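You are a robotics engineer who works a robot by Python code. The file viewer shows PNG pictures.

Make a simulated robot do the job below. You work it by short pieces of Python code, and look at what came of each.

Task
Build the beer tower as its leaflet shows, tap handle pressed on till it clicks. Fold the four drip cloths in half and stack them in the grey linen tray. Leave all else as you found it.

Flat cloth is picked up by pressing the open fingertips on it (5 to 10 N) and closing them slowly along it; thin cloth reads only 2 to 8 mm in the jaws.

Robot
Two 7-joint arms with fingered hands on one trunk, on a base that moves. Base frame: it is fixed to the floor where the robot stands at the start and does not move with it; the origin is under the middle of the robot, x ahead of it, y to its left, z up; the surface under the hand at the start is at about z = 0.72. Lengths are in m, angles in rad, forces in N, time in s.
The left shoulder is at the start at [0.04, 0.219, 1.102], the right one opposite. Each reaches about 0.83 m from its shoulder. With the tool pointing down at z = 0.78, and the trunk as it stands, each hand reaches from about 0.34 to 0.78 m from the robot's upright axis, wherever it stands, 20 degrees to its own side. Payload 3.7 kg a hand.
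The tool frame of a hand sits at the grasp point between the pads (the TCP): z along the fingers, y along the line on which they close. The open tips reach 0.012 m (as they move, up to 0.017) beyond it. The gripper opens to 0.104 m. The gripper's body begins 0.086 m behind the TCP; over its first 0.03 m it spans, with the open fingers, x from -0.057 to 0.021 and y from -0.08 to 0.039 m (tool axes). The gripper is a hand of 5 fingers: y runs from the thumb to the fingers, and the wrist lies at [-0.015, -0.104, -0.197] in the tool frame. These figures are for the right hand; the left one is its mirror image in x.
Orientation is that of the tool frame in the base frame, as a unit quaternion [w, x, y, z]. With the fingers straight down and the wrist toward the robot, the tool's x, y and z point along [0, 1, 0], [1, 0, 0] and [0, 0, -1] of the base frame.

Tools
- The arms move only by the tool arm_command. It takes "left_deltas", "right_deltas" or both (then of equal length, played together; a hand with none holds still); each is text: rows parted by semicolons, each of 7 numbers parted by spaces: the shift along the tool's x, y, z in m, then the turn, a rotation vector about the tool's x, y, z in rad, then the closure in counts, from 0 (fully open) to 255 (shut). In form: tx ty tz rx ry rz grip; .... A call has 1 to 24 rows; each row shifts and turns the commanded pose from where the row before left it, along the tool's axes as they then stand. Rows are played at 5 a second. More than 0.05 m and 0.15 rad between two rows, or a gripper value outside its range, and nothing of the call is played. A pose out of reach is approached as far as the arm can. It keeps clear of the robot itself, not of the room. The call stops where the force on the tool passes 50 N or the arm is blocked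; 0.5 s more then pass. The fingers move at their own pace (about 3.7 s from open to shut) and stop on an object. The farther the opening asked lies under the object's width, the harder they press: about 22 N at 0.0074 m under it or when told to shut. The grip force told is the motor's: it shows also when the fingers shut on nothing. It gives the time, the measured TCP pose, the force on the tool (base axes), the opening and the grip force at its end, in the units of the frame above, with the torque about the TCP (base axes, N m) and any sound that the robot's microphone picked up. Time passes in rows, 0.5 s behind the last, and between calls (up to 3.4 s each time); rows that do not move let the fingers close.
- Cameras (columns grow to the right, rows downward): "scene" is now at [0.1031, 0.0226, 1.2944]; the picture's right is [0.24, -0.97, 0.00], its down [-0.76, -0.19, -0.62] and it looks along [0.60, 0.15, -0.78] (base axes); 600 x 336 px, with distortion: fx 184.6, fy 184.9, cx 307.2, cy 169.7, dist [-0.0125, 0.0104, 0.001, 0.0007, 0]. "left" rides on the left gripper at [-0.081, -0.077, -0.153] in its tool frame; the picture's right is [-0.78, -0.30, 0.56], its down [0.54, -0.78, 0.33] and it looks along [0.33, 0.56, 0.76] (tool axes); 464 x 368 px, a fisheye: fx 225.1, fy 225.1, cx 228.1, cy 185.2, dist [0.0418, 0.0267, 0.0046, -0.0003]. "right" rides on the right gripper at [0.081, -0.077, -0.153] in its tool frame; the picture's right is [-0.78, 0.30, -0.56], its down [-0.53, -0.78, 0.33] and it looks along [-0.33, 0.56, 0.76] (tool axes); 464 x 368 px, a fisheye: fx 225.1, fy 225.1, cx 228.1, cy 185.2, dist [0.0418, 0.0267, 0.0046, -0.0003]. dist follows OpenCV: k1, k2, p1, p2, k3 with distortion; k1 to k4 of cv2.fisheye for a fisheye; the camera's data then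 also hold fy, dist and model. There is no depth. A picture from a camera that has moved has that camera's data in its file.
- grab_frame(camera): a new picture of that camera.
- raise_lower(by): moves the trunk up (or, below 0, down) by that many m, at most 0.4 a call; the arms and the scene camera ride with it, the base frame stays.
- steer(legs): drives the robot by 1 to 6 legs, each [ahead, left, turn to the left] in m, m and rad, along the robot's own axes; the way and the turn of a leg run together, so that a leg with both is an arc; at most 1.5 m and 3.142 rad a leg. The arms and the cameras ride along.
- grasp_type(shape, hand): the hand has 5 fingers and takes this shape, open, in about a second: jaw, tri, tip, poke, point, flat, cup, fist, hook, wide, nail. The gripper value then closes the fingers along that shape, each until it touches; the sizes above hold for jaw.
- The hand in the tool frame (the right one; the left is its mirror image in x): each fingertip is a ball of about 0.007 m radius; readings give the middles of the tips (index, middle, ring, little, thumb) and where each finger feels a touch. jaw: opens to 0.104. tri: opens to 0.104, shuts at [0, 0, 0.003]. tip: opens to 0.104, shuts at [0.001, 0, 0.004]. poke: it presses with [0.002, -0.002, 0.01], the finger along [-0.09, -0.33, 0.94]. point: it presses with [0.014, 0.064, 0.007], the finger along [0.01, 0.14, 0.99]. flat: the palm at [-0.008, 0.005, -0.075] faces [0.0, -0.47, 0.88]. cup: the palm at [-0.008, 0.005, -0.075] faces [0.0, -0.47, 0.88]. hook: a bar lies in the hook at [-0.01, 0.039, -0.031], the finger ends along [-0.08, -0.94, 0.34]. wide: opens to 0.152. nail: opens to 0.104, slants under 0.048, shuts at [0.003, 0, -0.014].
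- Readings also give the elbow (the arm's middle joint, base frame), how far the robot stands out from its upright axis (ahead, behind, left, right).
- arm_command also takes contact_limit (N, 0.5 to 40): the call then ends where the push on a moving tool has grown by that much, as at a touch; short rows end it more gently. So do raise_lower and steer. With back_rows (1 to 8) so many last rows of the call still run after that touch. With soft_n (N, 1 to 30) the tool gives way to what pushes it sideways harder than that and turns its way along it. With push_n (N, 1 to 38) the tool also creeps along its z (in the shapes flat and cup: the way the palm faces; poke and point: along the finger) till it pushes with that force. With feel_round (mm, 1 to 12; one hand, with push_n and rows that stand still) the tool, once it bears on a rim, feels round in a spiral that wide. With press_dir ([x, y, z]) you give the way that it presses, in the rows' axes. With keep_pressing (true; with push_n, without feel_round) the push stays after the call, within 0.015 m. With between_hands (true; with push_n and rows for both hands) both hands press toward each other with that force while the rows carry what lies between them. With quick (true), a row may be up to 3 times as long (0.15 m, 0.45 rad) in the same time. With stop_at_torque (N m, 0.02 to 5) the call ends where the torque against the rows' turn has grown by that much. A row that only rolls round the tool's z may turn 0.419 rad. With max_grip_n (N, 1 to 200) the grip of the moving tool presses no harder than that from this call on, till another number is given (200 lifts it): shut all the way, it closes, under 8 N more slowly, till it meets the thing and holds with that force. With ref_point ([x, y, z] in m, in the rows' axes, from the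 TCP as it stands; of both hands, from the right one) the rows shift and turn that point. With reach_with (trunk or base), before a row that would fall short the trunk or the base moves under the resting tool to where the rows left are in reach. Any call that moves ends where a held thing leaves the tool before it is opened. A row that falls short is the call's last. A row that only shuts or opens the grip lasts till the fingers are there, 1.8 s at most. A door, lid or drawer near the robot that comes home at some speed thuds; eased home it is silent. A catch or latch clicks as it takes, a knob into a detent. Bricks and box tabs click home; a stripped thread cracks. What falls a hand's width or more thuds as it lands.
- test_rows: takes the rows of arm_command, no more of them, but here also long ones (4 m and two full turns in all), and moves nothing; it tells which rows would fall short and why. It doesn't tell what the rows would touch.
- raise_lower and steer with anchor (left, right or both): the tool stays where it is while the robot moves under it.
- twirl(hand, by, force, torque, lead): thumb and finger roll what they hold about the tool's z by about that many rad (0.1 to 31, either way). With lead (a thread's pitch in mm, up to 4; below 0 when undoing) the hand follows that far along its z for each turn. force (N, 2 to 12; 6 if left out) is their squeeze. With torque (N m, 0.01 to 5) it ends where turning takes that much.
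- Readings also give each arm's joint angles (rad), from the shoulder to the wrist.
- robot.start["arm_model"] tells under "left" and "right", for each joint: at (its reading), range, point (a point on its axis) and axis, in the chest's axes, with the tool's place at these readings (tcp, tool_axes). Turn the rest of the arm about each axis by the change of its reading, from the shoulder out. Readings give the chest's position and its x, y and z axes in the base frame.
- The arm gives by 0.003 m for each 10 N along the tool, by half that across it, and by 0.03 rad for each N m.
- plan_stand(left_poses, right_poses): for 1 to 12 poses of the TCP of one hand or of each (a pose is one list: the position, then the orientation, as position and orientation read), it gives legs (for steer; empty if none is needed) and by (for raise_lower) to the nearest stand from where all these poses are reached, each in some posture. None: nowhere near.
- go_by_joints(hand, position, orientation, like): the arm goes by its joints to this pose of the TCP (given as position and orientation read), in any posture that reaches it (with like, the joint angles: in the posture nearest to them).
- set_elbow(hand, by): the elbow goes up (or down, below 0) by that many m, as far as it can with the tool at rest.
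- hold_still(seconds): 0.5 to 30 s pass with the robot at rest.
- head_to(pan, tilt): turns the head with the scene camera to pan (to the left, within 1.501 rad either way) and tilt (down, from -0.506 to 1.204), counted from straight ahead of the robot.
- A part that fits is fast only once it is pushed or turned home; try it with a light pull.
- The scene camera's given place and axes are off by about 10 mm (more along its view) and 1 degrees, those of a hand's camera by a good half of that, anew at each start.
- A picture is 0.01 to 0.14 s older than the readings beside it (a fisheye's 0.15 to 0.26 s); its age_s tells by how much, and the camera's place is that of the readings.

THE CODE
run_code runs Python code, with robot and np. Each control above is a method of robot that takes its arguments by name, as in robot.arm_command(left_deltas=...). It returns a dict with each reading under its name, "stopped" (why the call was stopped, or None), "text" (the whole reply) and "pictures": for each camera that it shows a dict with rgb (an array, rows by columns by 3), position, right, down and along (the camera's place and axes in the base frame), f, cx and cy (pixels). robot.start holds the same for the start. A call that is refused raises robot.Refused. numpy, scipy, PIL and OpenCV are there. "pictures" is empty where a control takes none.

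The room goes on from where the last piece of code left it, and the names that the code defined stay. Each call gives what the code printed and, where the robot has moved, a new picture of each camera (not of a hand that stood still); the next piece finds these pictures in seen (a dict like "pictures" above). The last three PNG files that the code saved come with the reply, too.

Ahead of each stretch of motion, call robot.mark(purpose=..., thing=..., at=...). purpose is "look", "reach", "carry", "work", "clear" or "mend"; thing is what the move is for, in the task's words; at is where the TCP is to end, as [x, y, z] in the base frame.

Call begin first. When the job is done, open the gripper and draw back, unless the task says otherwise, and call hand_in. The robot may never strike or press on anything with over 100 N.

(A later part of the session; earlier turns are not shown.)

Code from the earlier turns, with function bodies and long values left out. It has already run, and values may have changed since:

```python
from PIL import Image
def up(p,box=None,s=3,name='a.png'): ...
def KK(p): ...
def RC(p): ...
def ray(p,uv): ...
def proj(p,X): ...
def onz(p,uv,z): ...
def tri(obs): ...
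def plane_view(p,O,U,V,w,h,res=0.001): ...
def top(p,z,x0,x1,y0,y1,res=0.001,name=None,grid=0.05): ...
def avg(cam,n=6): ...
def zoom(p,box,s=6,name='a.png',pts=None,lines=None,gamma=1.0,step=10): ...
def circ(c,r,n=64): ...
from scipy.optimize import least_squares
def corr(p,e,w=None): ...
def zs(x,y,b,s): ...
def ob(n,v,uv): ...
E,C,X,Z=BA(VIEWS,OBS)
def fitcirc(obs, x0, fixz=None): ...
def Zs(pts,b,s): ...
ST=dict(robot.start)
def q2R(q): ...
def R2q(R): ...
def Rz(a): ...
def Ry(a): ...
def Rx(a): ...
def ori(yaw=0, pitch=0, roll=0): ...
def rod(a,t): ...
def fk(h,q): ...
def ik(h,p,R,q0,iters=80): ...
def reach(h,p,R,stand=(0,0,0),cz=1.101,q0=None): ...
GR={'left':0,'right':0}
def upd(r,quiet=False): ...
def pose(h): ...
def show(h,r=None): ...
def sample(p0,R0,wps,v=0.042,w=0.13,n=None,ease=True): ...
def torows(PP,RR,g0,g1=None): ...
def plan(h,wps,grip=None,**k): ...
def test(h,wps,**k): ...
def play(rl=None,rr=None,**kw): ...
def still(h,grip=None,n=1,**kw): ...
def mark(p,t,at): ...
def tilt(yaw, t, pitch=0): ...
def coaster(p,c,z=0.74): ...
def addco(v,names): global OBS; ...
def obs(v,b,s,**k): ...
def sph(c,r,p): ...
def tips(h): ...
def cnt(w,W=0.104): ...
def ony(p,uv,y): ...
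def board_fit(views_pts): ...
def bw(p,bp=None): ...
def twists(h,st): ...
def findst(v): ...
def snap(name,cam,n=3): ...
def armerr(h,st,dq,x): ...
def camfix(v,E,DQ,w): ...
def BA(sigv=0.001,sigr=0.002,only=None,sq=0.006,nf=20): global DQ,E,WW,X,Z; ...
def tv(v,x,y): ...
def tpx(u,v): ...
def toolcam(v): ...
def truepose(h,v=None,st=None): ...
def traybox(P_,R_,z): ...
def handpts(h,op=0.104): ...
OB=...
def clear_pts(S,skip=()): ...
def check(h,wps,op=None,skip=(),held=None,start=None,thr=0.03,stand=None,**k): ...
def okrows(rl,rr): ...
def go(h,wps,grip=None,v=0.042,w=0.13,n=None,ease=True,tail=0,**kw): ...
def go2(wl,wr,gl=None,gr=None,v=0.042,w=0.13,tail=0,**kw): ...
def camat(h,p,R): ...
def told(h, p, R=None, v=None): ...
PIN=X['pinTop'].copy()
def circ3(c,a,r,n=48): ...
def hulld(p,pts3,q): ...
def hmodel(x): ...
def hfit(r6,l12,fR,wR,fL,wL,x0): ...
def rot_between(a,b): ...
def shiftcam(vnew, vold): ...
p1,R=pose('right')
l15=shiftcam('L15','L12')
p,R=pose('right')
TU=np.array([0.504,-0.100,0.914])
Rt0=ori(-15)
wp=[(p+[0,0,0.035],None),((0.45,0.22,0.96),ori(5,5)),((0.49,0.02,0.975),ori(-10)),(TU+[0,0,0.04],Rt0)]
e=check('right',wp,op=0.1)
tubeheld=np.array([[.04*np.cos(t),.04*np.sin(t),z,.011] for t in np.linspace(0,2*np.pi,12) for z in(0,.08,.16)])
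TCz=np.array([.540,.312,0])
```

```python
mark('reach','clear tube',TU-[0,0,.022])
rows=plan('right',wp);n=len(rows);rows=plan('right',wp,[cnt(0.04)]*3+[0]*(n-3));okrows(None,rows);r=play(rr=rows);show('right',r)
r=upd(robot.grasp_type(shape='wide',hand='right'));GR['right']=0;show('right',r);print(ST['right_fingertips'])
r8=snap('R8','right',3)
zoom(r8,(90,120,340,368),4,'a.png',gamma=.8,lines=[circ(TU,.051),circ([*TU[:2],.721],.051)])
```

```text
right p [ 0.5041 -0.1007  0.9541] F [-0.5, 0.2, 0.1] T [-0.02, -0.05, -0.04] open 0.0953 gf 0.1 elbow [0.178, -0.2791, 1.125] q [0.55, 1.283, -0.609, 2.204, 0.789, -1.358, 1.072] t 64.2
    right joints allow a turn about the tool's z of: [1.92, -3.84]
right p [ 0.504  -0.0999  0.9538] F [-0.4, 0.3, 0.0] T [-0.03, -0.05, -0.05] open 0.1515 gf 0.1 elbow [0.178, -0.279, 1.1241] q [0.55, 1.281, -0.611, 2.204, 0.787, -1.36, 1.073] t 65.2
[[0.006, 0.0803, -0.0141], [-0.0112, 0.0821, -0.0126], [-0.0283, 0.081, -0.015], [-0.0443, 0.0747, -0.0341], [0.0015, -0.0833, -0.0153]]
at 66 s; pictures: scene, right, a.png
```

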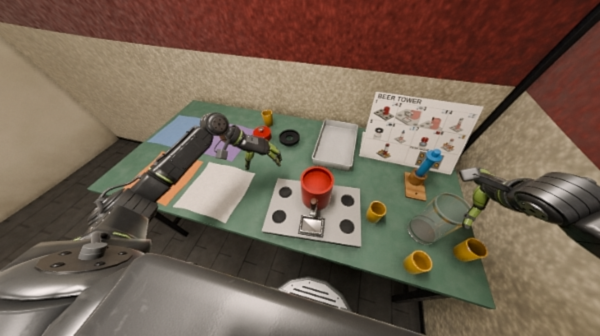

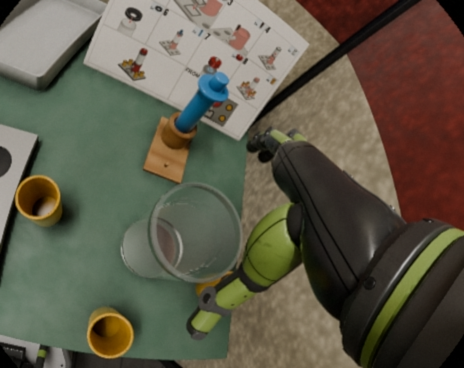

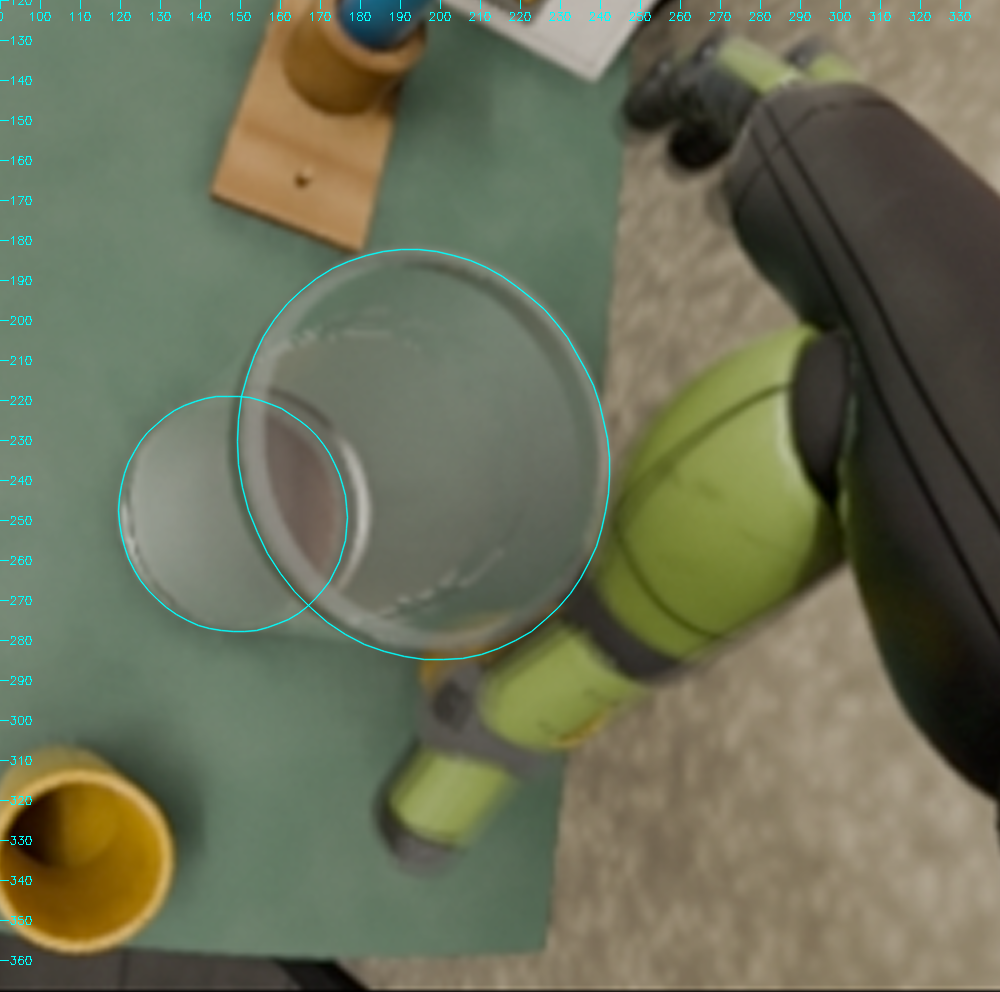

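```python
g=told('right',TU+[0,0,-0.022]+0.003*Rt0[:,0],Rt0,'R8')
r=go('right',[g],grip=cnt(0.128,.152),v=0.02)
r=still('right',cnt(0.088,.152),2,max_grip_n=22)
print(ST['right_fingertips'])
r9=snap('R9','right',3)
zoom(r9,(100,120,340,340),4,'a.png',gamma=.8,lines=[circ(TU,.051),circ([*TU[:2],.721],.051)])
```

```text
right p [ 0.5058 -0.0988  0.8912] F [-0.3, 0.5, 0.4] T [-0.05, 0.0, -0.06] open 0.1283 gf 0.0 elbow [0.1731, -0.2731, 1.102] q [0.424, 1.234, -0.675, 2.14, 0.616, -1.229, 1.126] t 69.3
    right joints allow a turn about the tool's z of: [1.92, -3.84]
right p [ 0.5055 -0.0976  0.8938] F [-3.1, 0.3, 5.9] T [0.02, -0.04, -0.01] open 0.1067 gf 22.0 elbow [0.1729, -0.2739, 1.1028] q [0.428, 1.234, -0.672, 2.143, 0.62, -1.23, 1.124] t 70.6
    left_mean force: [0.38, -0.95, 0.3]
    right_mean force: [-1.9, 0.25, 3.06]
    right_touch: [[0.0073, 0.0495, -0.0254], [-0.0099, 0.0475, 0.0047], -, -, [-0.0001, -0.0497, -0.0268]]
    right joints allow a turn about the tool's z of: [1.92, -3.84]
[[0.0069, 0.0642, 0.0003], [-0.0112, 0.0519, 0.0054], [-0.028, 0.0535, -0.0009], [-0.0437, 0.053, -0.0172], [-0.0013, -0.0569, 0.0006]]
at 71 s; pictures: scene, right, a.png
```

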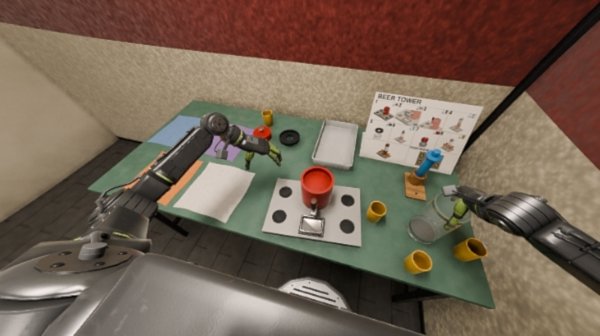

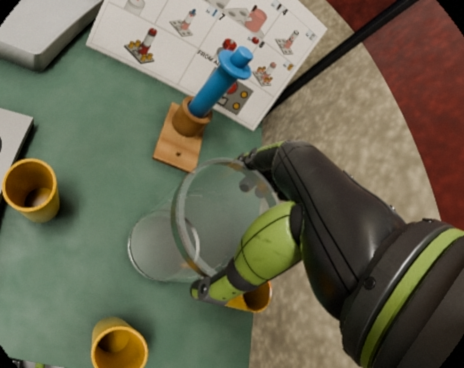

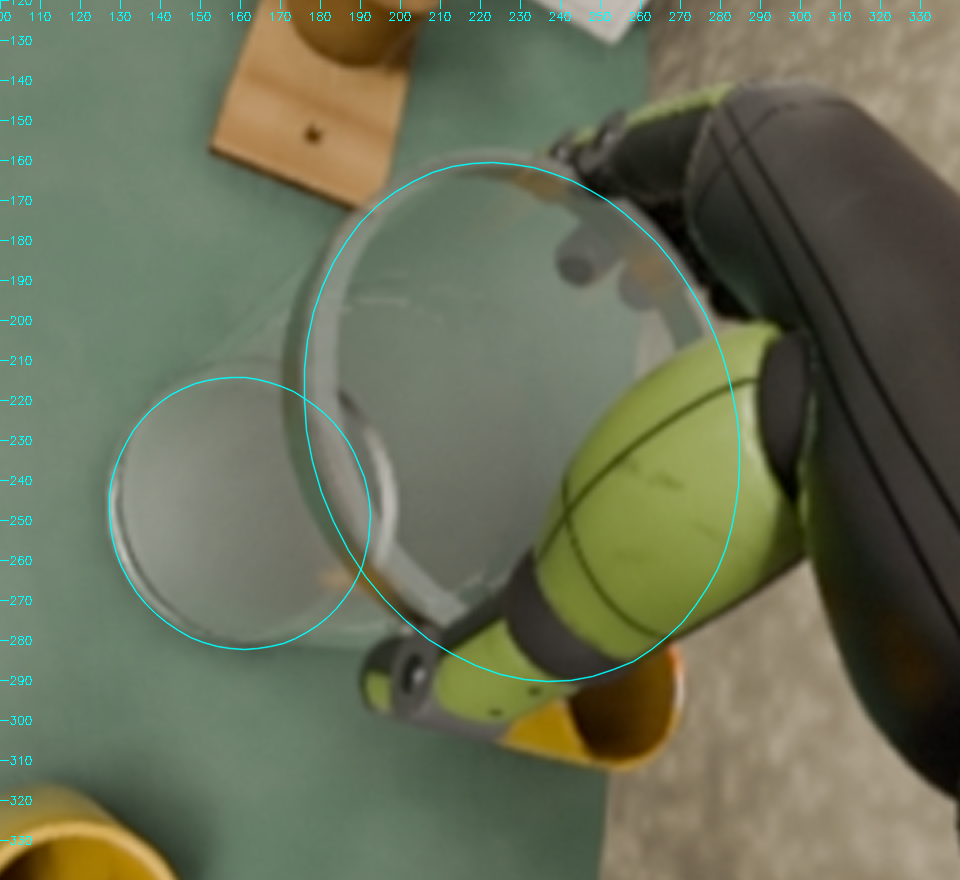

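```python
p,R=pose('right')
mark('carry','clear tube',TCz+[0,0,1.02])
r=go('right',[(p+[0,0,0.03],None)],v=0.012)
print(ST['right_fingertips'])
r10=snap('R10','right',3);t10=toolcam('R10')
zoom(t10,(100,120,340,340),4,'a.png',gamma=.8,lines=[circ([0,0,-.024],.051),circ([0,0,.168],.051)])
```

```text
right p [ 0.5065 -0.0987  0.9212] F [-0.4, 0.2, -4.4] T [-0.04, -0.19, -0.05] open 0.0953 gf 20.9 elbow [0.175, -0.2759, 1.1118] q [0.473, 1.255, -0.637, 2.18, 0.686, -1.293, 1.114] t 73.0
    right_touch: [[0.0065, 0.0496, 0.0051], [-0.0104, 0.0493, 0.0039], -, -, [-0.0003, -0.0516, 0.0032]]
    right joints allow a turn about the tool's z of: [1.92, -3.84]
[[0.0068, 0.054, 0.0044], [-0.0115, 0.0533, 0.0052], [-0.028, 0.0535, -0.0009], [-0.0437, 0.053, -0.0172], [-0.0006, -0.056, 0.002]]
at 73 s; pictures: scene, right, a.png
```

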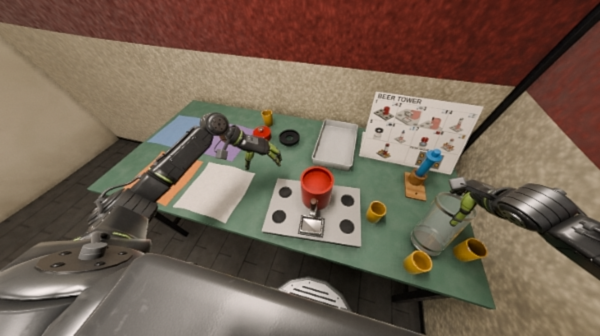

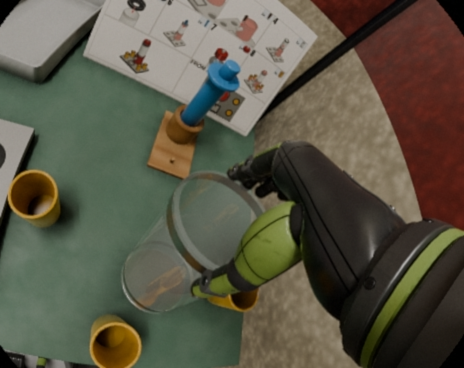

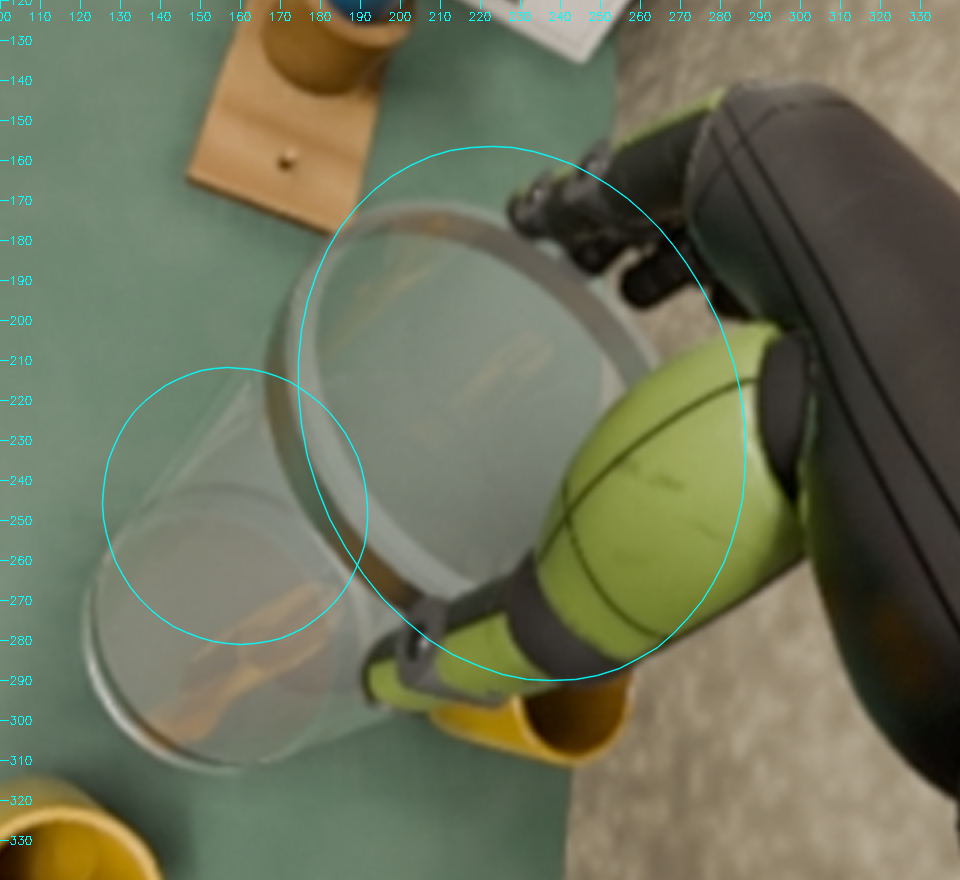

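```python
def cdist(p,L3,pts):
    L=proj(p,L3);out=[]
    for q in np.array(pts,float):
        A=L[:-1];Bv=L[1:]-A;t=np.clip(((q-A)*Bv).sum(1)/(Bv*Bv).sum(1),0,1);d=np.linalg.norm(A+Bv*t[:,None]-q,axis=1);i=d.argmin()
        out.append(d[i]*np.sign(Bv[i,0]*(q-A[i])[1]-Bv[i,1]*(q-A[i])[0]))
    return out
def tubefit(cam,topo,bot,x0,topi=None,extra=None):
    def m(x):
        a=np.array([x[3],x[4],1.]);a/=np.linalg.norm(a);return x[:3],a
    def f(x):
        c,a=m(x);r=cdist(cam,circ3(c,a,.051,120),topo)+cdist(cam,circ3(c+a*.192,a,.0505,120),bot)
        if topi is not None: r+=cdist(cam,circ3(c,a,.0465,120),topi)
        if extra: r+=extra(c,a)
        return np.array(r)
    s=least_squares(f,x0,x_scale=[.001]*3+[.02,.02]);print(s.x,s.fun.round(1));return m(s.x)
b=(100,120)
c,a=tubefit(t10,Zs([(287,350),(305,270),(360,215),(430,200),(500,216),(620,295),(665,365),(305,460),(360,555),(420,597)],b,4),Zs([(80,630),(100,700),(160,757),(230,773),(105,550)],b,4),[0,0,-.01,0,-.2])
print('tilt',np.degrees(np.arccos(a[2])))
for t in np.array(ST['right_touch'][0:1]+ST['right_touch'][1:2]+ST['right_touch'][4:5]) if isinstance(ST['right_touch'],list) else [[0.0065, 0.0496, 0.0051], [-0.0104, 0.0493, 0.0039],[-0.0003, -0.0516, 0.0032]]:
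    d=np.array(t)-c;print('below rim',d@a,'radial',np.linalg.norm(d-(d@a)*a))
zoom(t10,(100,120,340,340),4,'a.png',gamma=.8,lines=[circ3(c,a,.051),circ3(c+a*.192,a,.0505)])
Pt,Rt=truepose('right','R10');print(Pt+Rt@(c+a*.192),Rt@a)
s6=snap('S6','scene',2);zoom(s6,(390,160,500,280),8,'b.png',lines=[Pt+circ3(c,a,.051)@Rt.T,Pt+circ3(c+a*.192,a,.051)@Rt.T])
```

```text
[-0.0018  0.0037 -0.0071 -0.07   -0.2648] [ 0.6  0.1 -0.1 -0.1  0.3 -0.7  0.4 -0.4 -1.3  1.3 -0.  -0.   0.  -0.1 -0.1]
tilt 15.315792556583094
below rim -0.0005005748569225923 radial 0.04820433555660195
below rim -0.0004409281922202841 radial 0.04767091849819312
below rim 0.02396959834842649 radial 0.05093079948118855
[ 0.459  -0.0998  0.7434] [-0.2567  0.0033 -0.9665]
at 76 s; pictures: a.png, b.png
```

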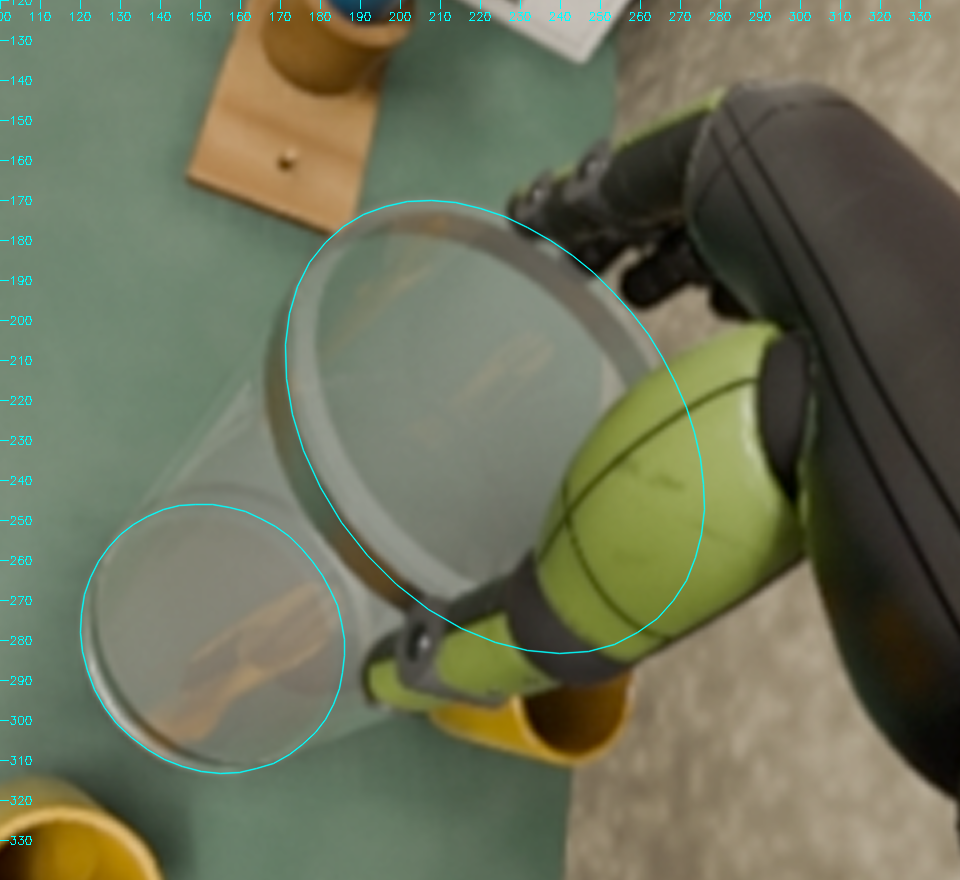

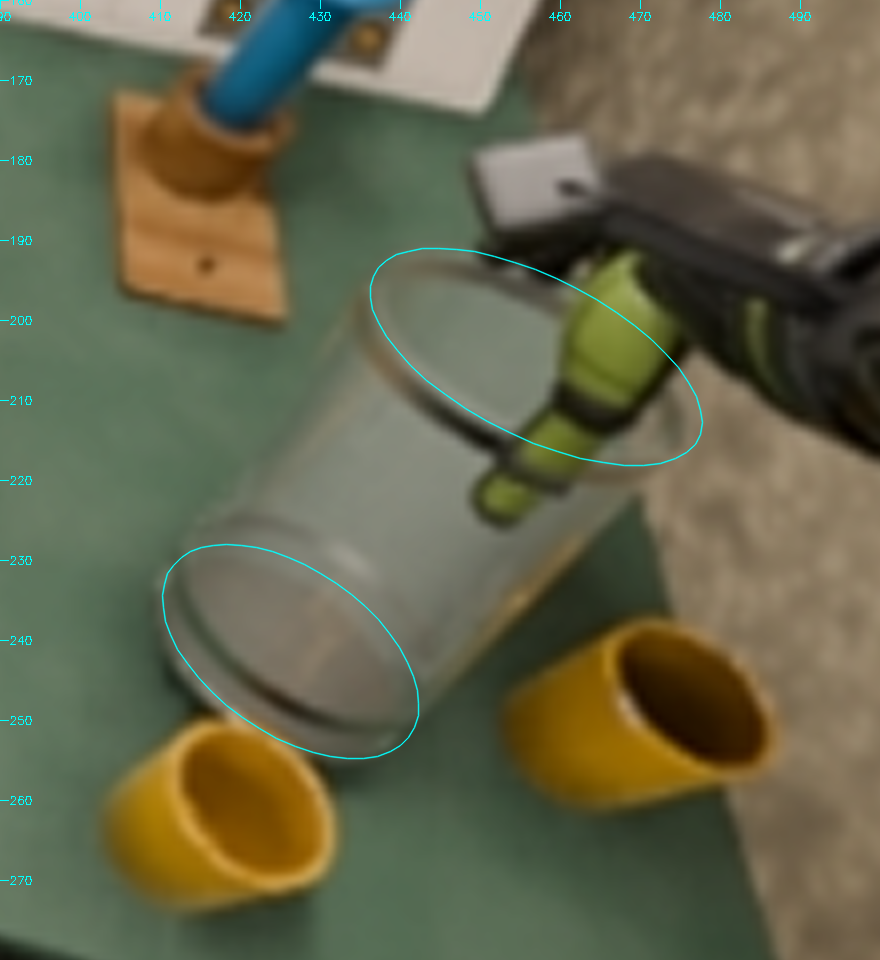

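```python
p,R=pose('right');aw=Rt@a;dR=rot_between(aw,np.array([0,0,-1.]))
bot=Pt+dR@Rt@(c+a*.192);print(bot)
tg=(p+[0,0,0.7245-bot[2]],dR@R)
mark('mend','clear tube',tg[0])
r=go('right',[tg],v=0.004,w=0.035,contact_limit=6)
if not r['stopped']:
    p,R=pose('right');r=go('right',[(p+[0,0,-0.012],None)],v=0.002,contact_limit=4.5,ease=False)
r11=snap('R11','right',2)
zoom(r11,(80,120,340,368),4,'a.png',gamma=.8,lines=[circ([*bot[:2],.914],.051),circ([*bot[:2],.721],.051)])
```

```text
[ 0.5064 -0.1004  0.7376]
STOPPED: stopped in row 7 (right hand): the force on the tool changed by as much as was asked; the commanded pose now lies on the row's line, as far along as the tool got
right p [ 0.5074 -0.0991  0.9149] F [-0.2, 0.1, -3.0] T [-0.05, -0.12, -0.01] open 0.096 gf 22.4 elbow [0.1579, -0.282, 1.1209] q [0.356, 1.311, -0.634, 2.234, 0.503, -1.161, 1.255] t 77.8
    right_touch: [[0.0048, 0.0501, 0.005], [-0.0093, 0.0491, 0.0052], -, -, [0.0001, -0.052, 0.0029]]
    right joints allow a turn about the tool's z of: [0.873, -0.698]
    stopped in row 7 (right hand): the force on the tool changed by as much as was asked; the commanded pose now lies on the row's line, as far along as the tool got
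at 78 s; pictures: scene, right, a.png
```

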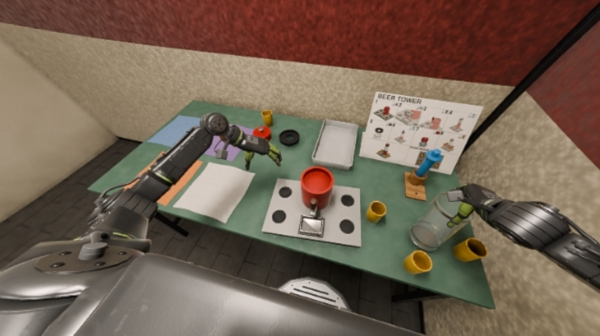

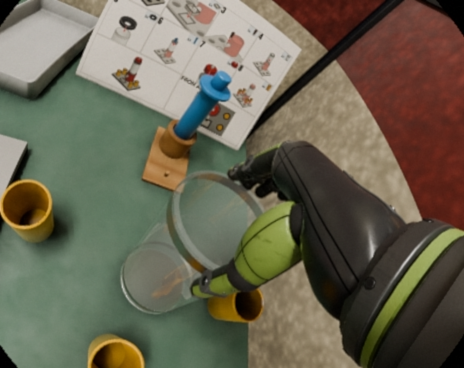

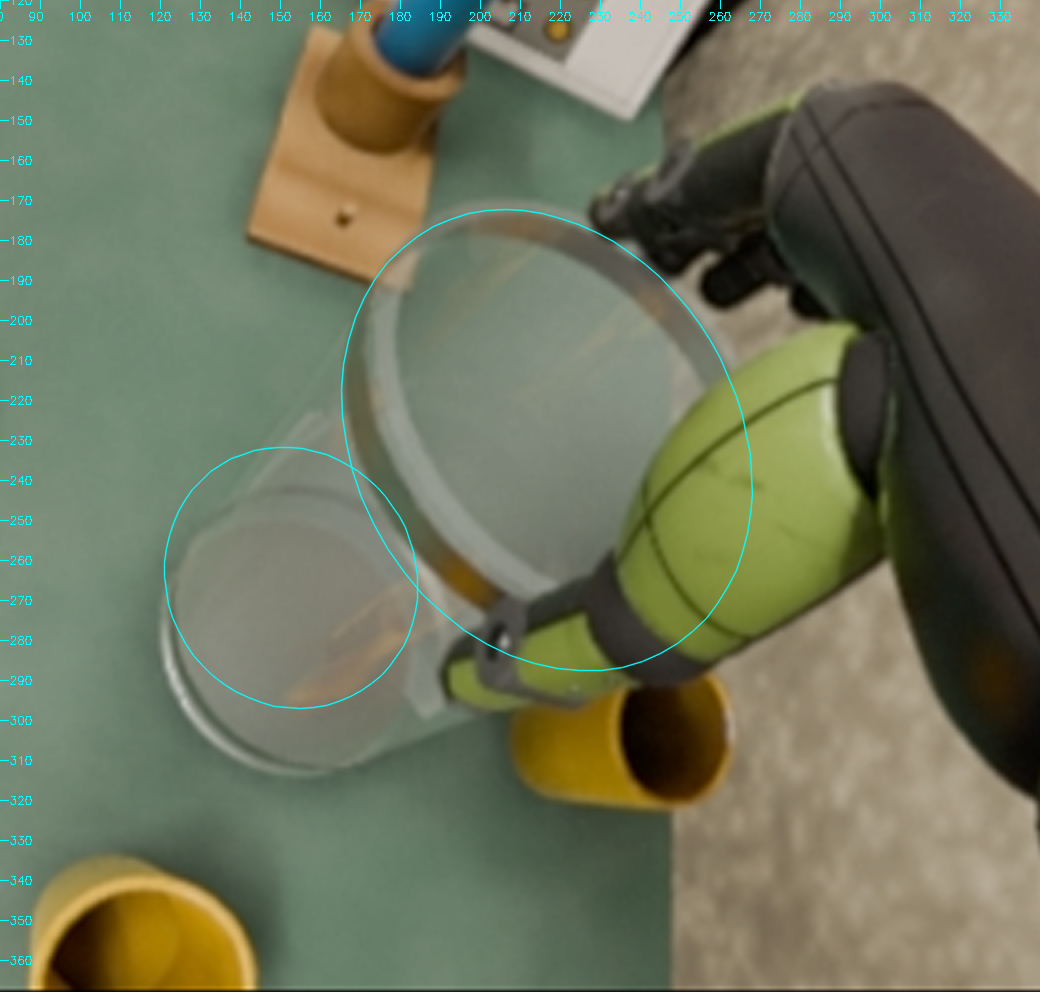

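```python
Pt,Rt=truepose('right');p,R=pose('right');aw=Rt@a;print(aw,Pt+Rt@(c+a*.192));dR=rot_between(aw,np.array([0,0,-1.]))
r=go('right',[(p+[0,0,0.0005],dR@R)],w=0.04)
p,R=pose('right');r=go('right',[(p+[0,0,-0.014],None)],v=0.002,contact_limit=5,ease=False)
Pt,Rt=truepose('right');bot=Pt+Rt@(c+a*.192);print(bot,Rt@a)
r11=snap('R11','right',2)
zoom(r11,(80,120,340,368),4,'a.png',gamma=.8,lines=[circ([*bot[:2],.914],.051),circ([*bot[:2],.721],.051)])
```

```text
[-0.1339 -0.0005 -0.991 ] [ 0.4827 -0.1007  0.7329]
right p [ 0.5066 -0.0978  0.915 ] F [-0.3, -0.3, -3.9] T [0.01, 0.0, 0.0] open 0.096 gf 21.8 elbow [0.1451, -0.286, 1.1299] q [0.234, 1.361, -0.632, 2.285, 0.262, -1.063, 1.447] t 81.5
    right_touch: [[0.0064, 0.0509, 0.0062], [-0.0095, 0.0504, 0.0048], -, -, [-0.001, -0.0514, 0.003]]
    right joints allow a turn about the tool's z of: [1.047, -0.698]
STOPPED: stopped in row 6 (right hand): the force on the tool changed by as much as was asked; the commanded pose now lies on the row's line, as far along as the tool got
right p [ 0.5058 -0.0987  0.9108] F [-0.5, 0.0, -2.3] T [0.0, -0.04, 0.0] open 0.096 gf 21.6 elbow [0.1439, -0.2858, 1.1291] q [0.225, 1.358, -0.634, 2.278, 0.25, -1.054, 1.452] t 83.4
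    right_touch: [[0.0049, 0.0506, 0.0059], [-0.01, 0.0496, 0.0044], -, -, [-0.0006, -0.0515, 0.0034]]
    right joints allow a turn about the tool's z of: [1.047, -0.698]
    stopped in row 6 (right hand): the force on the tool changed by as much as was asked; the commanded pose now lies on the row's line, as far along as the tool got
[ 0.5065 -0.0999  0.7275] [ 0.0028  0.0011 -1.    ]
at 84 s; pictures: scene, right, a.png
```

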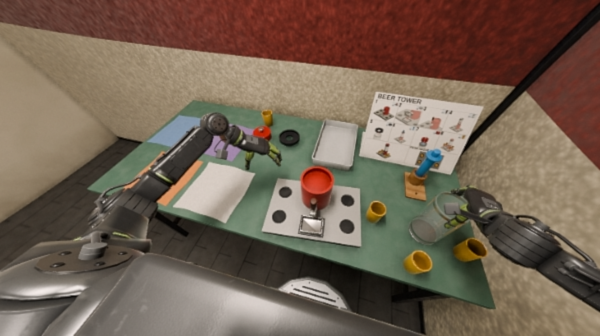

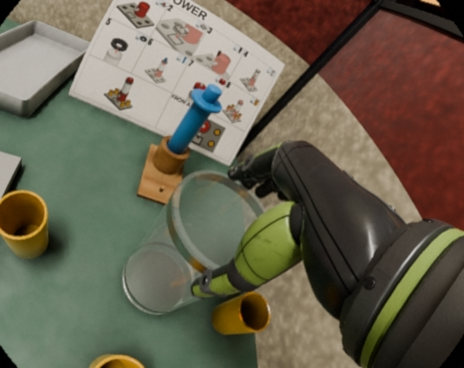

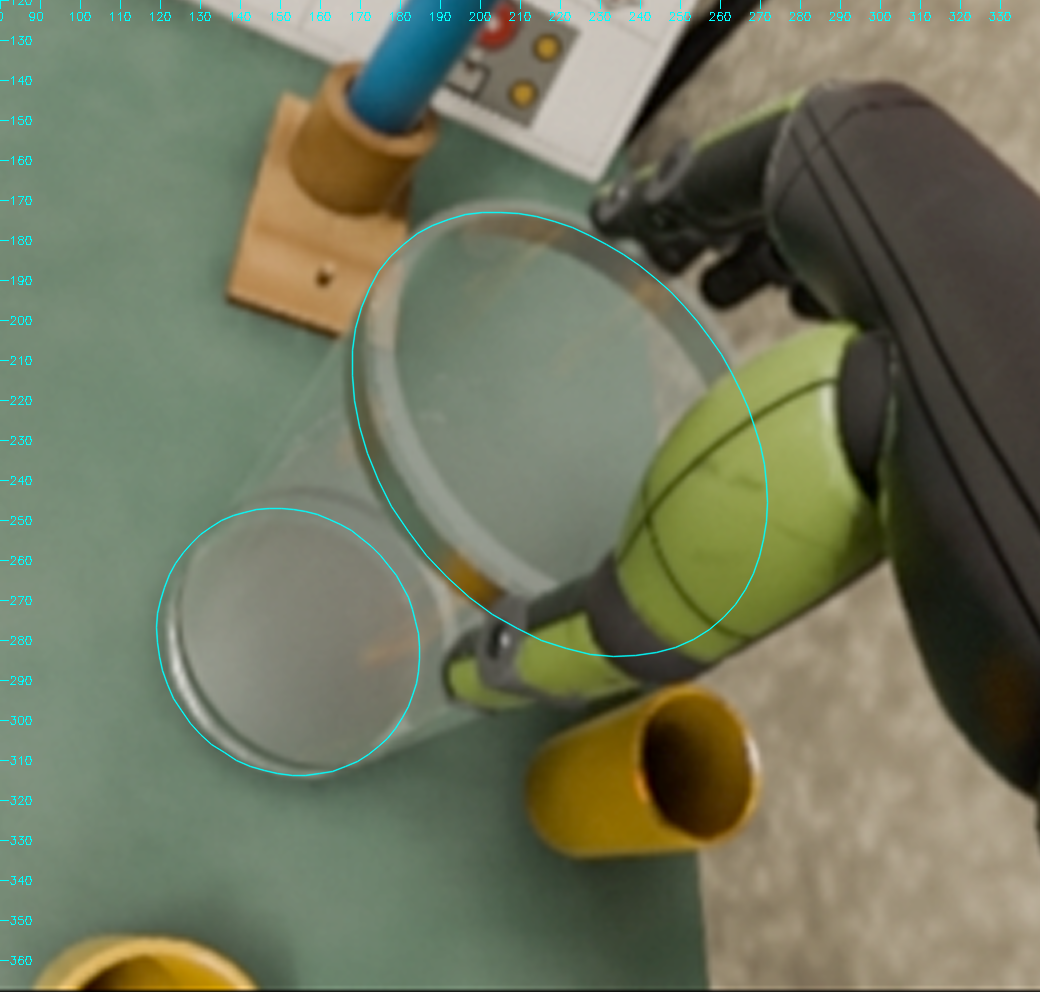

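```python
TU=np.array([bot[0]-.001,bot[1],0.917]);OB['tube']=(TU[0],TU[1],.051,.72,.917)
p,R=pose('right')
for yw,tl,dz in[(-40,45,.036),(-50,55,.036),(-60,60,.04)]:
    Rs=tilt(yw,tl);hd=Rz(yw)@[0,1,0]
    gp=np.r_[TU[:2],.917-dz]+0.002*hd
    wp=[(p+[0,0,0.005],tilt((yw-15)/2,tl*.45,6)),(gp,Rs)]
    print(yw,tl);e=check('right',wp,op=.15,thr=.04);check('right',[(gp+[0,0,.001],Rs)],op=.115,start=e,thr=.04)
    rows=plan('right',wp+[(gp+[0,0,.17],Rs)]);print(robot.test_rows(right_deltas=';'.join(rows))['text'][:100])
    for yp in(-20,0):
        rows=plan('right',[(gp+[0,0,.17],Rs),(TCz+[0,0,1.05],tilt(yp,tl))]);print(len(rows),robot.test_rows(right_deltas=';'.join(rows))['text'][:100])
```

```text
-40 45
right n 11 ik err 0.0 q [-0.38  1.36 -0.21  2.12  0.02 -0.55  2.35] elbow [ 0.104 -0.29   1.129] {'hand-tube': (0.013, 11)}
right n 1 ik err 0.0 q [-0.45  1.24 -0.06  2.12  0.18 -0.56  2.09] elbow [ 0.084 -0.28   1.098] {'hand-tube': (0.003, 0)}
every row is in reach
right fingertips at the last pose, as now bent (base frame): [[0.553, -0.128, 
23 every row is in reach
right fingertips at the last pose, as now bent (base frame): [[0.592, 0.3, 1.0
23 every row is in reach
right fingertips at the last pose, as now bent (base frame): [[0.594, 0.319, 1
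-50 55
right n 14 ik err 0.0 q [-0.49  0.87  0.07  2.13  0.05 -0.59  2.02] elbow [ 0.034 -0.224  1.012] {'hand-tube': (0.013, 14)}
right n 1 ik err 0.0 q [-0.48  0.79  0.11  2.13  0.14 -0.6   1.87] elbow [ 0.028 -0.208  0.996] {'hand-tube': (0.004, 0)}
every row is in reach
right fingertips at the last pose, as now bent (base frame): [[0.547, -0.137, 
Traceback (most recent call last):
  File "code56", line 11, in <module>
    rows=plan('right',[(gp+[0,0,.17],Rs),(TCz+[0,0,1.05],tilt(yp,tl))]);print(len(rows),robot.test_rows(right_deltas=';'.join(rows))['text'][:100])
                                                                                        ~~~~~~~~~~~~~~~^^^^^^^^^^^^^^^^^^^^^^^^^^^^^
Refused: the rows must be a list of 1 to 24 entries
at 86 s; pictures: scene
```

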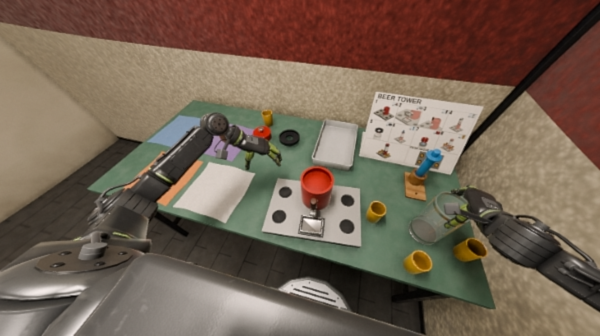

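```python
yw,tl=-45,52
Rs=tilt(yw,tl);hd=Rz(yw)@[0,1,0]
gp=np.r_[TU[:2],.917-.037]+0.002*hd
mark('mend','clear tube',gp)
r=still('right',cnt(0.14,.152),2)
p,R=pose('right')
g=told('right',gp,Rs)
wp=[(p+[0,0,0.002],tilt((yw-15)/2,tl*.45,6)),g]
r=go('right',wp,grip=cnt(0.14,.152),w=0.11,contact_limit=8)
r12=snap('R12','right',2)
zoom(r12,(80,100,360,368),4,'a.png',gamma=.8,lines=[circ(TU,.051),circ([*TU[:2],.721],.051)])
```

```text
right p [ 0.5058 -0.0979  0.9107] F [0.1, 0.0, -0.1] T [-0.01, 0.01, 0.01] open 0.1407 gf 0.2 elbow [0.144, -0.2859, 1.1279] q [0.223, 1.354, -0.634, 2.278, 0.248, -1.058, 1.452] t 87.8
    left_mean force: [0.43, -0.93, 0.35]
    right_mean force: [-0.39, -0.14, -0.57]
    right joints allow a turn about the tool's z of: [1.047, -0.698]
right p [ 0.5078 -0.1007  0.8786] F [-3.1, 0.6, 2.0] T [-0.07, 0.04, -0.19] open 0.1395 gf 0.0 elbow [0.1168, -0.2911, 1.146] q [-0.192, 1.433, -0.541, 2.096, -0.414, -0.588, 2.916] t 91.2
    right_touch: [-, -, -, -, [-0.0003, -0.0376, -0.0482]]
    right joints allow a turn about the tool's z of: [2.094, -0.524]
at 92 s; pictures: scene, right, a.png
```

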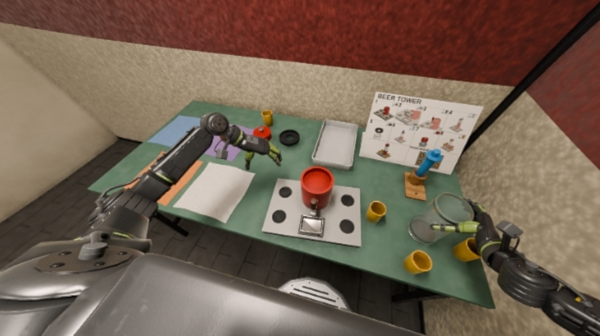

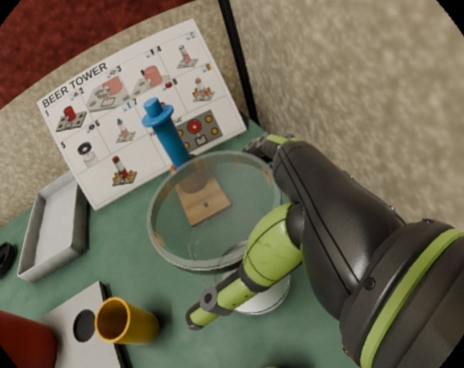

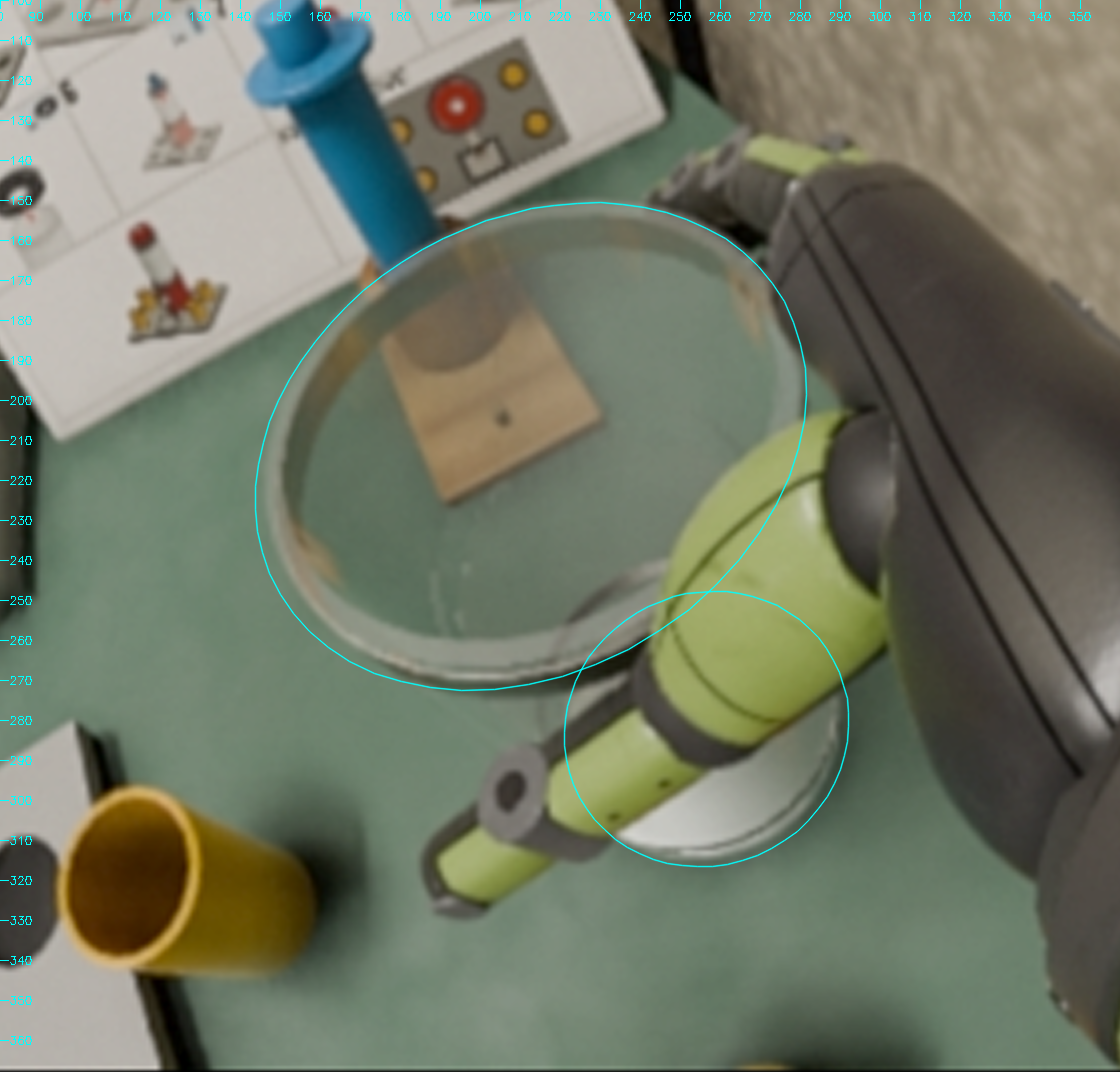

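```python
p,R=pose('right')
r=go('right',[(p-0.007*hd+[0,0,0.003]-0.001*R[:,1],None)],grip=cnt(0.135,.152),v=0.004)
r=still('right',cnt(0.085,.152),2,max_grip_n=24)
print(ST['right_fingertips'])
r13=snap('R13','right',2)
zoom(r13,(80,100,360,368),4,'a.png',gamma=.8,lines=[circ(TU,.051),circ([*TU[:2],.721],.051)])
```

```text
right p [ 0.5029 -0.1051  0.8816] F [-2.3, 0.4, 1.6] T [-0.08, 0.04, -0.19] open 0.135 gf 0.1 elbow [0.1181, -0.293, 1.1578] q [-0.227, 1.473, -0.531, 2.107, -0.456, -0.592, 2.986] t 94.9
    right joints allow a turn about the tool's z of: [2.094, -0.524]
right p [ 0.5021 -0.1048  0.8814] F [-3.7, 0.4, 1.5] T [0.07, 0.13, -0.12] open 0.0875 gf 20.2 elbow [0.1179, -0.293, 1.1589] q [-0.229, 1.475, -0.531, 2.107, -0.456, -0.588, 2.99] t 96.5
    left_mean force: [0.38, -0.81, 0.21]
    right_mean force: [-2.77, 0.18, 1.64]
    right_touch: [[0.0081, 0.0427, -0.0222], [-0.0092, 0.0452, 0.005], [-0.0263, 0.0428, 0.0027], -, [0.002, -0.051, 0.0012]]
    right joints allow a turn about the tool's z of: [2.094, -0.524]
[[0.0057, 0.0516, 0.0042], [-0.0113, 0.0498, 0.005], [-0.028, 0.0476, 0.0005], [-0.0426, 0.0481, -0.0149], [-0.0002, -0.057, 0.0008]]
at 97 s; pictures: scene, right, a.png
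```

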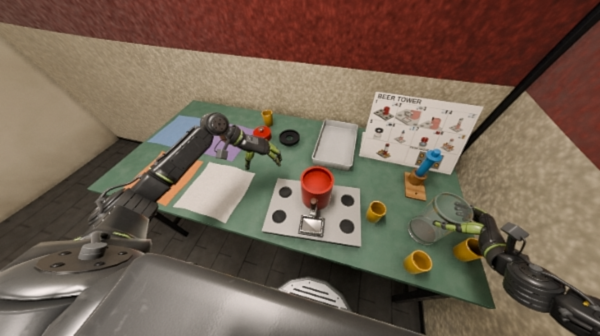

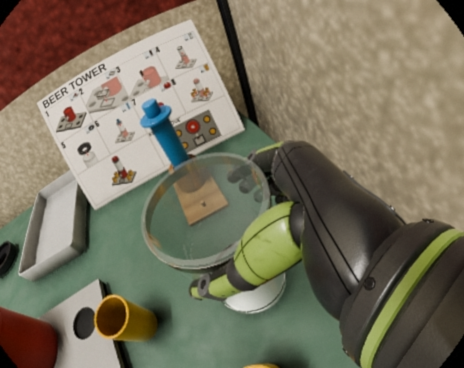

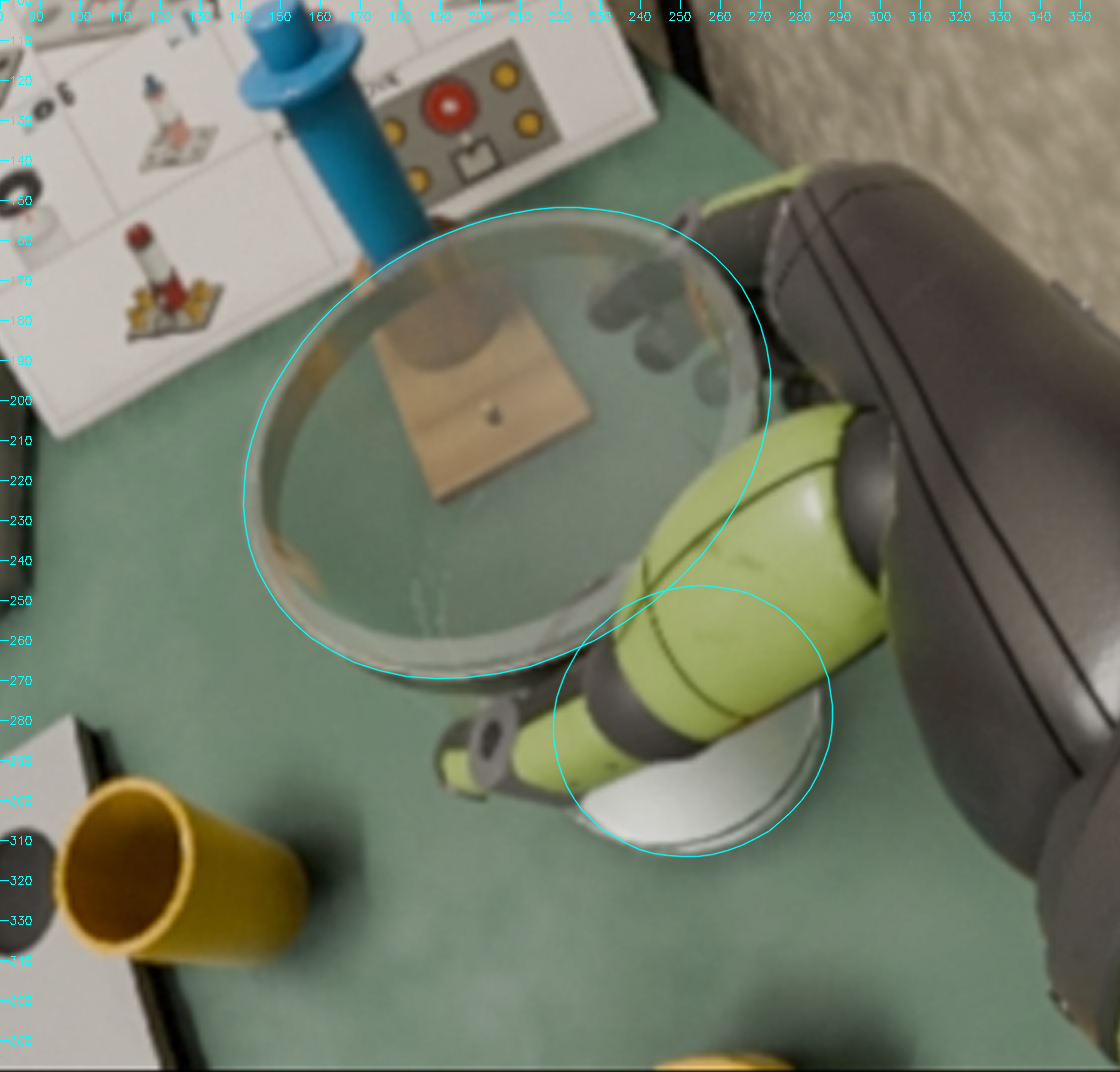

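```python
p,R=pose('right');PGT=truepose('right','R13')
mark('carry','clear tube',TCz+[0,0,1.01])
r=go('right',[(p+[0,0.003,0.03],None)],v=0.012)
print(ST['right_fingertips'])
r14=snap('R14','right',2);t14=toolcam('R14')
c0=PGT[1].T@(TU-PGT[0]);a0=PGT[1].T@[0,0,-1.]
zoom(t14,(80,100,360,368),4,'a.png',gamma=.8,lines=[circ3(c0,a0,.051),circ3(c0+a0*.196,a0,.051)])
```

```text
right p [ 0.5023 -0.1021  0.9113] F [-2.3, 0.1, -2.2] T [-0.12, 0.08, -0.18] open 0.0955 gf 20.6 elbow [0.1271, -0.296, 1.194] q [-0.223, 1.588, -0.522, 2.187, -0.405, -0.63, 3.035] t 98.7
    right_touch: [[0.0059, 0.046, 0.004], [-0.0108, 0.0447, 0.0055], [-0.0259, 0.0408, 0.0027], -, [0.0023, -0.047, -0.0159]]
    right joints allow a turn about the tool's z of: [1.92, 0.0]
[[0.0056, 0.0507, 0.0034], [-0.0113, 0.0498, 0.005], [-0.0277, 0.0461, 0.0008], [-0.0435, 0.0433, -0.0135], [-0.0012, -0.057, 0.0016]]
at 99 s; pictures: scene, right, a.png
```

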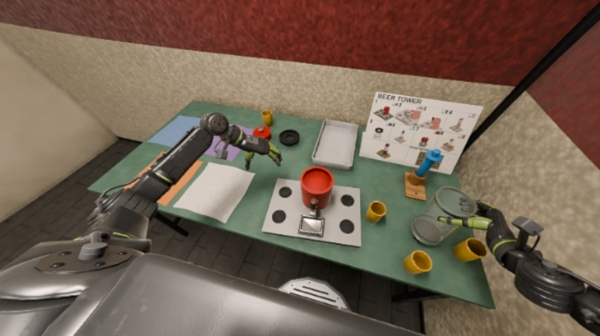

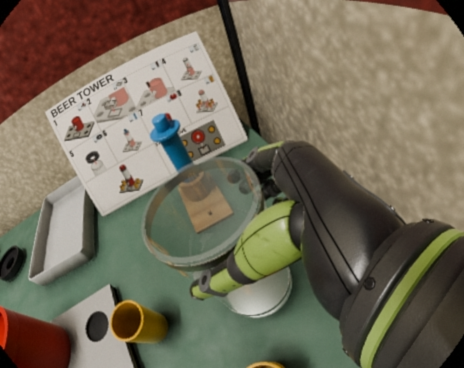

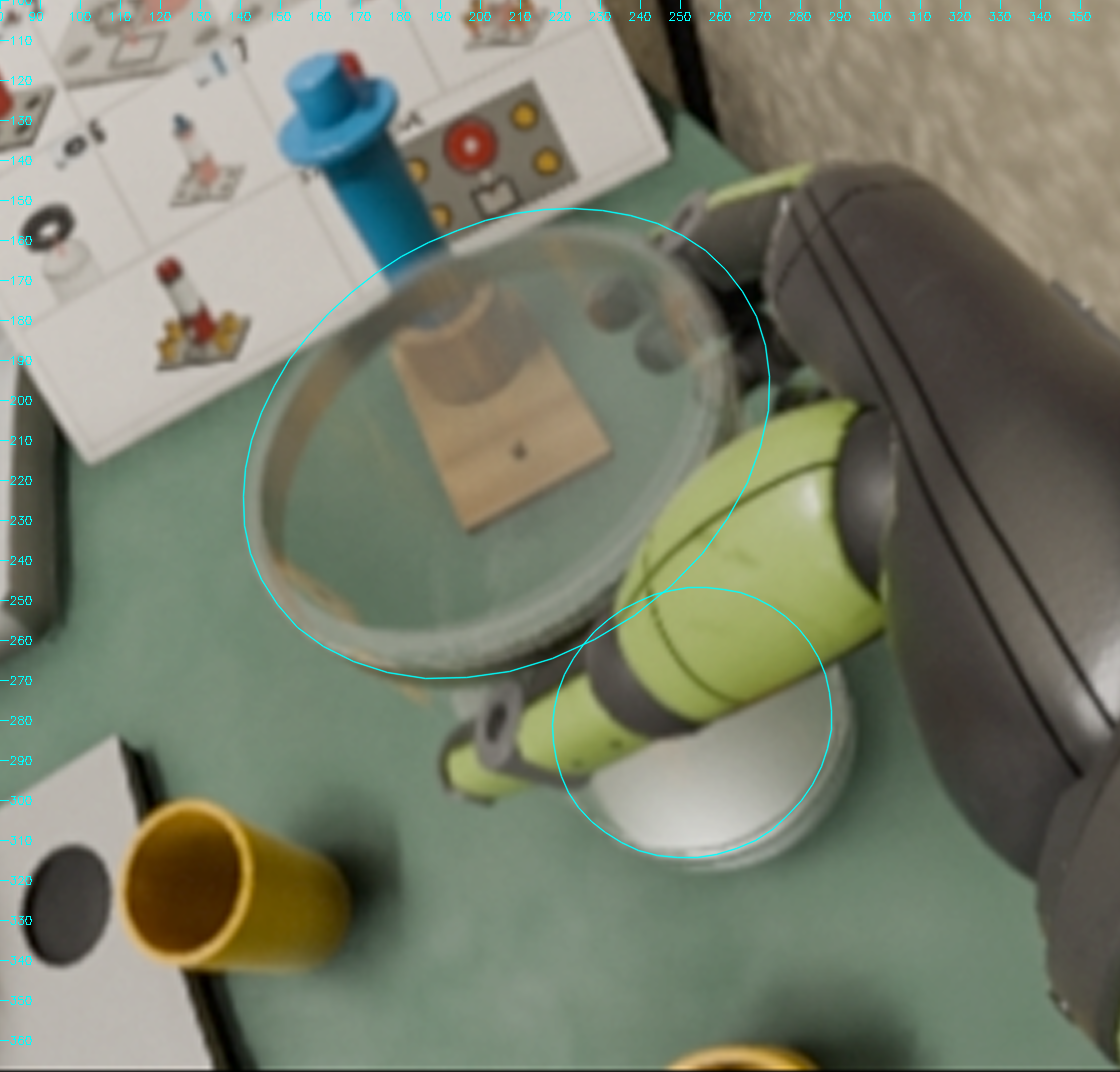

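```python
f0=seen['right'];r15=snap('R15','right',2);t15=toolcam('R15')
im=zoom(t15,(120,130,320,340),4,None,gamma=.8,lines=[circ3(c0,a0,.051),circ3(c0+a0*.196,a0,.051)])
im0=zoom(dict(t15,rgb=f0['rgb']),(120,130,320,340),4,None,gamma=.8,lines=[circ3(c0,a0,.051),circ3(c0+a0*.196,a0,.051)])
Image.fromarray(np.hstack([im0,im])).save('a.png')
t=robot.grab_frame(camera='right');print(t['text'][:900])
```

```text
taken
at 102 s; pictures: a.png
```

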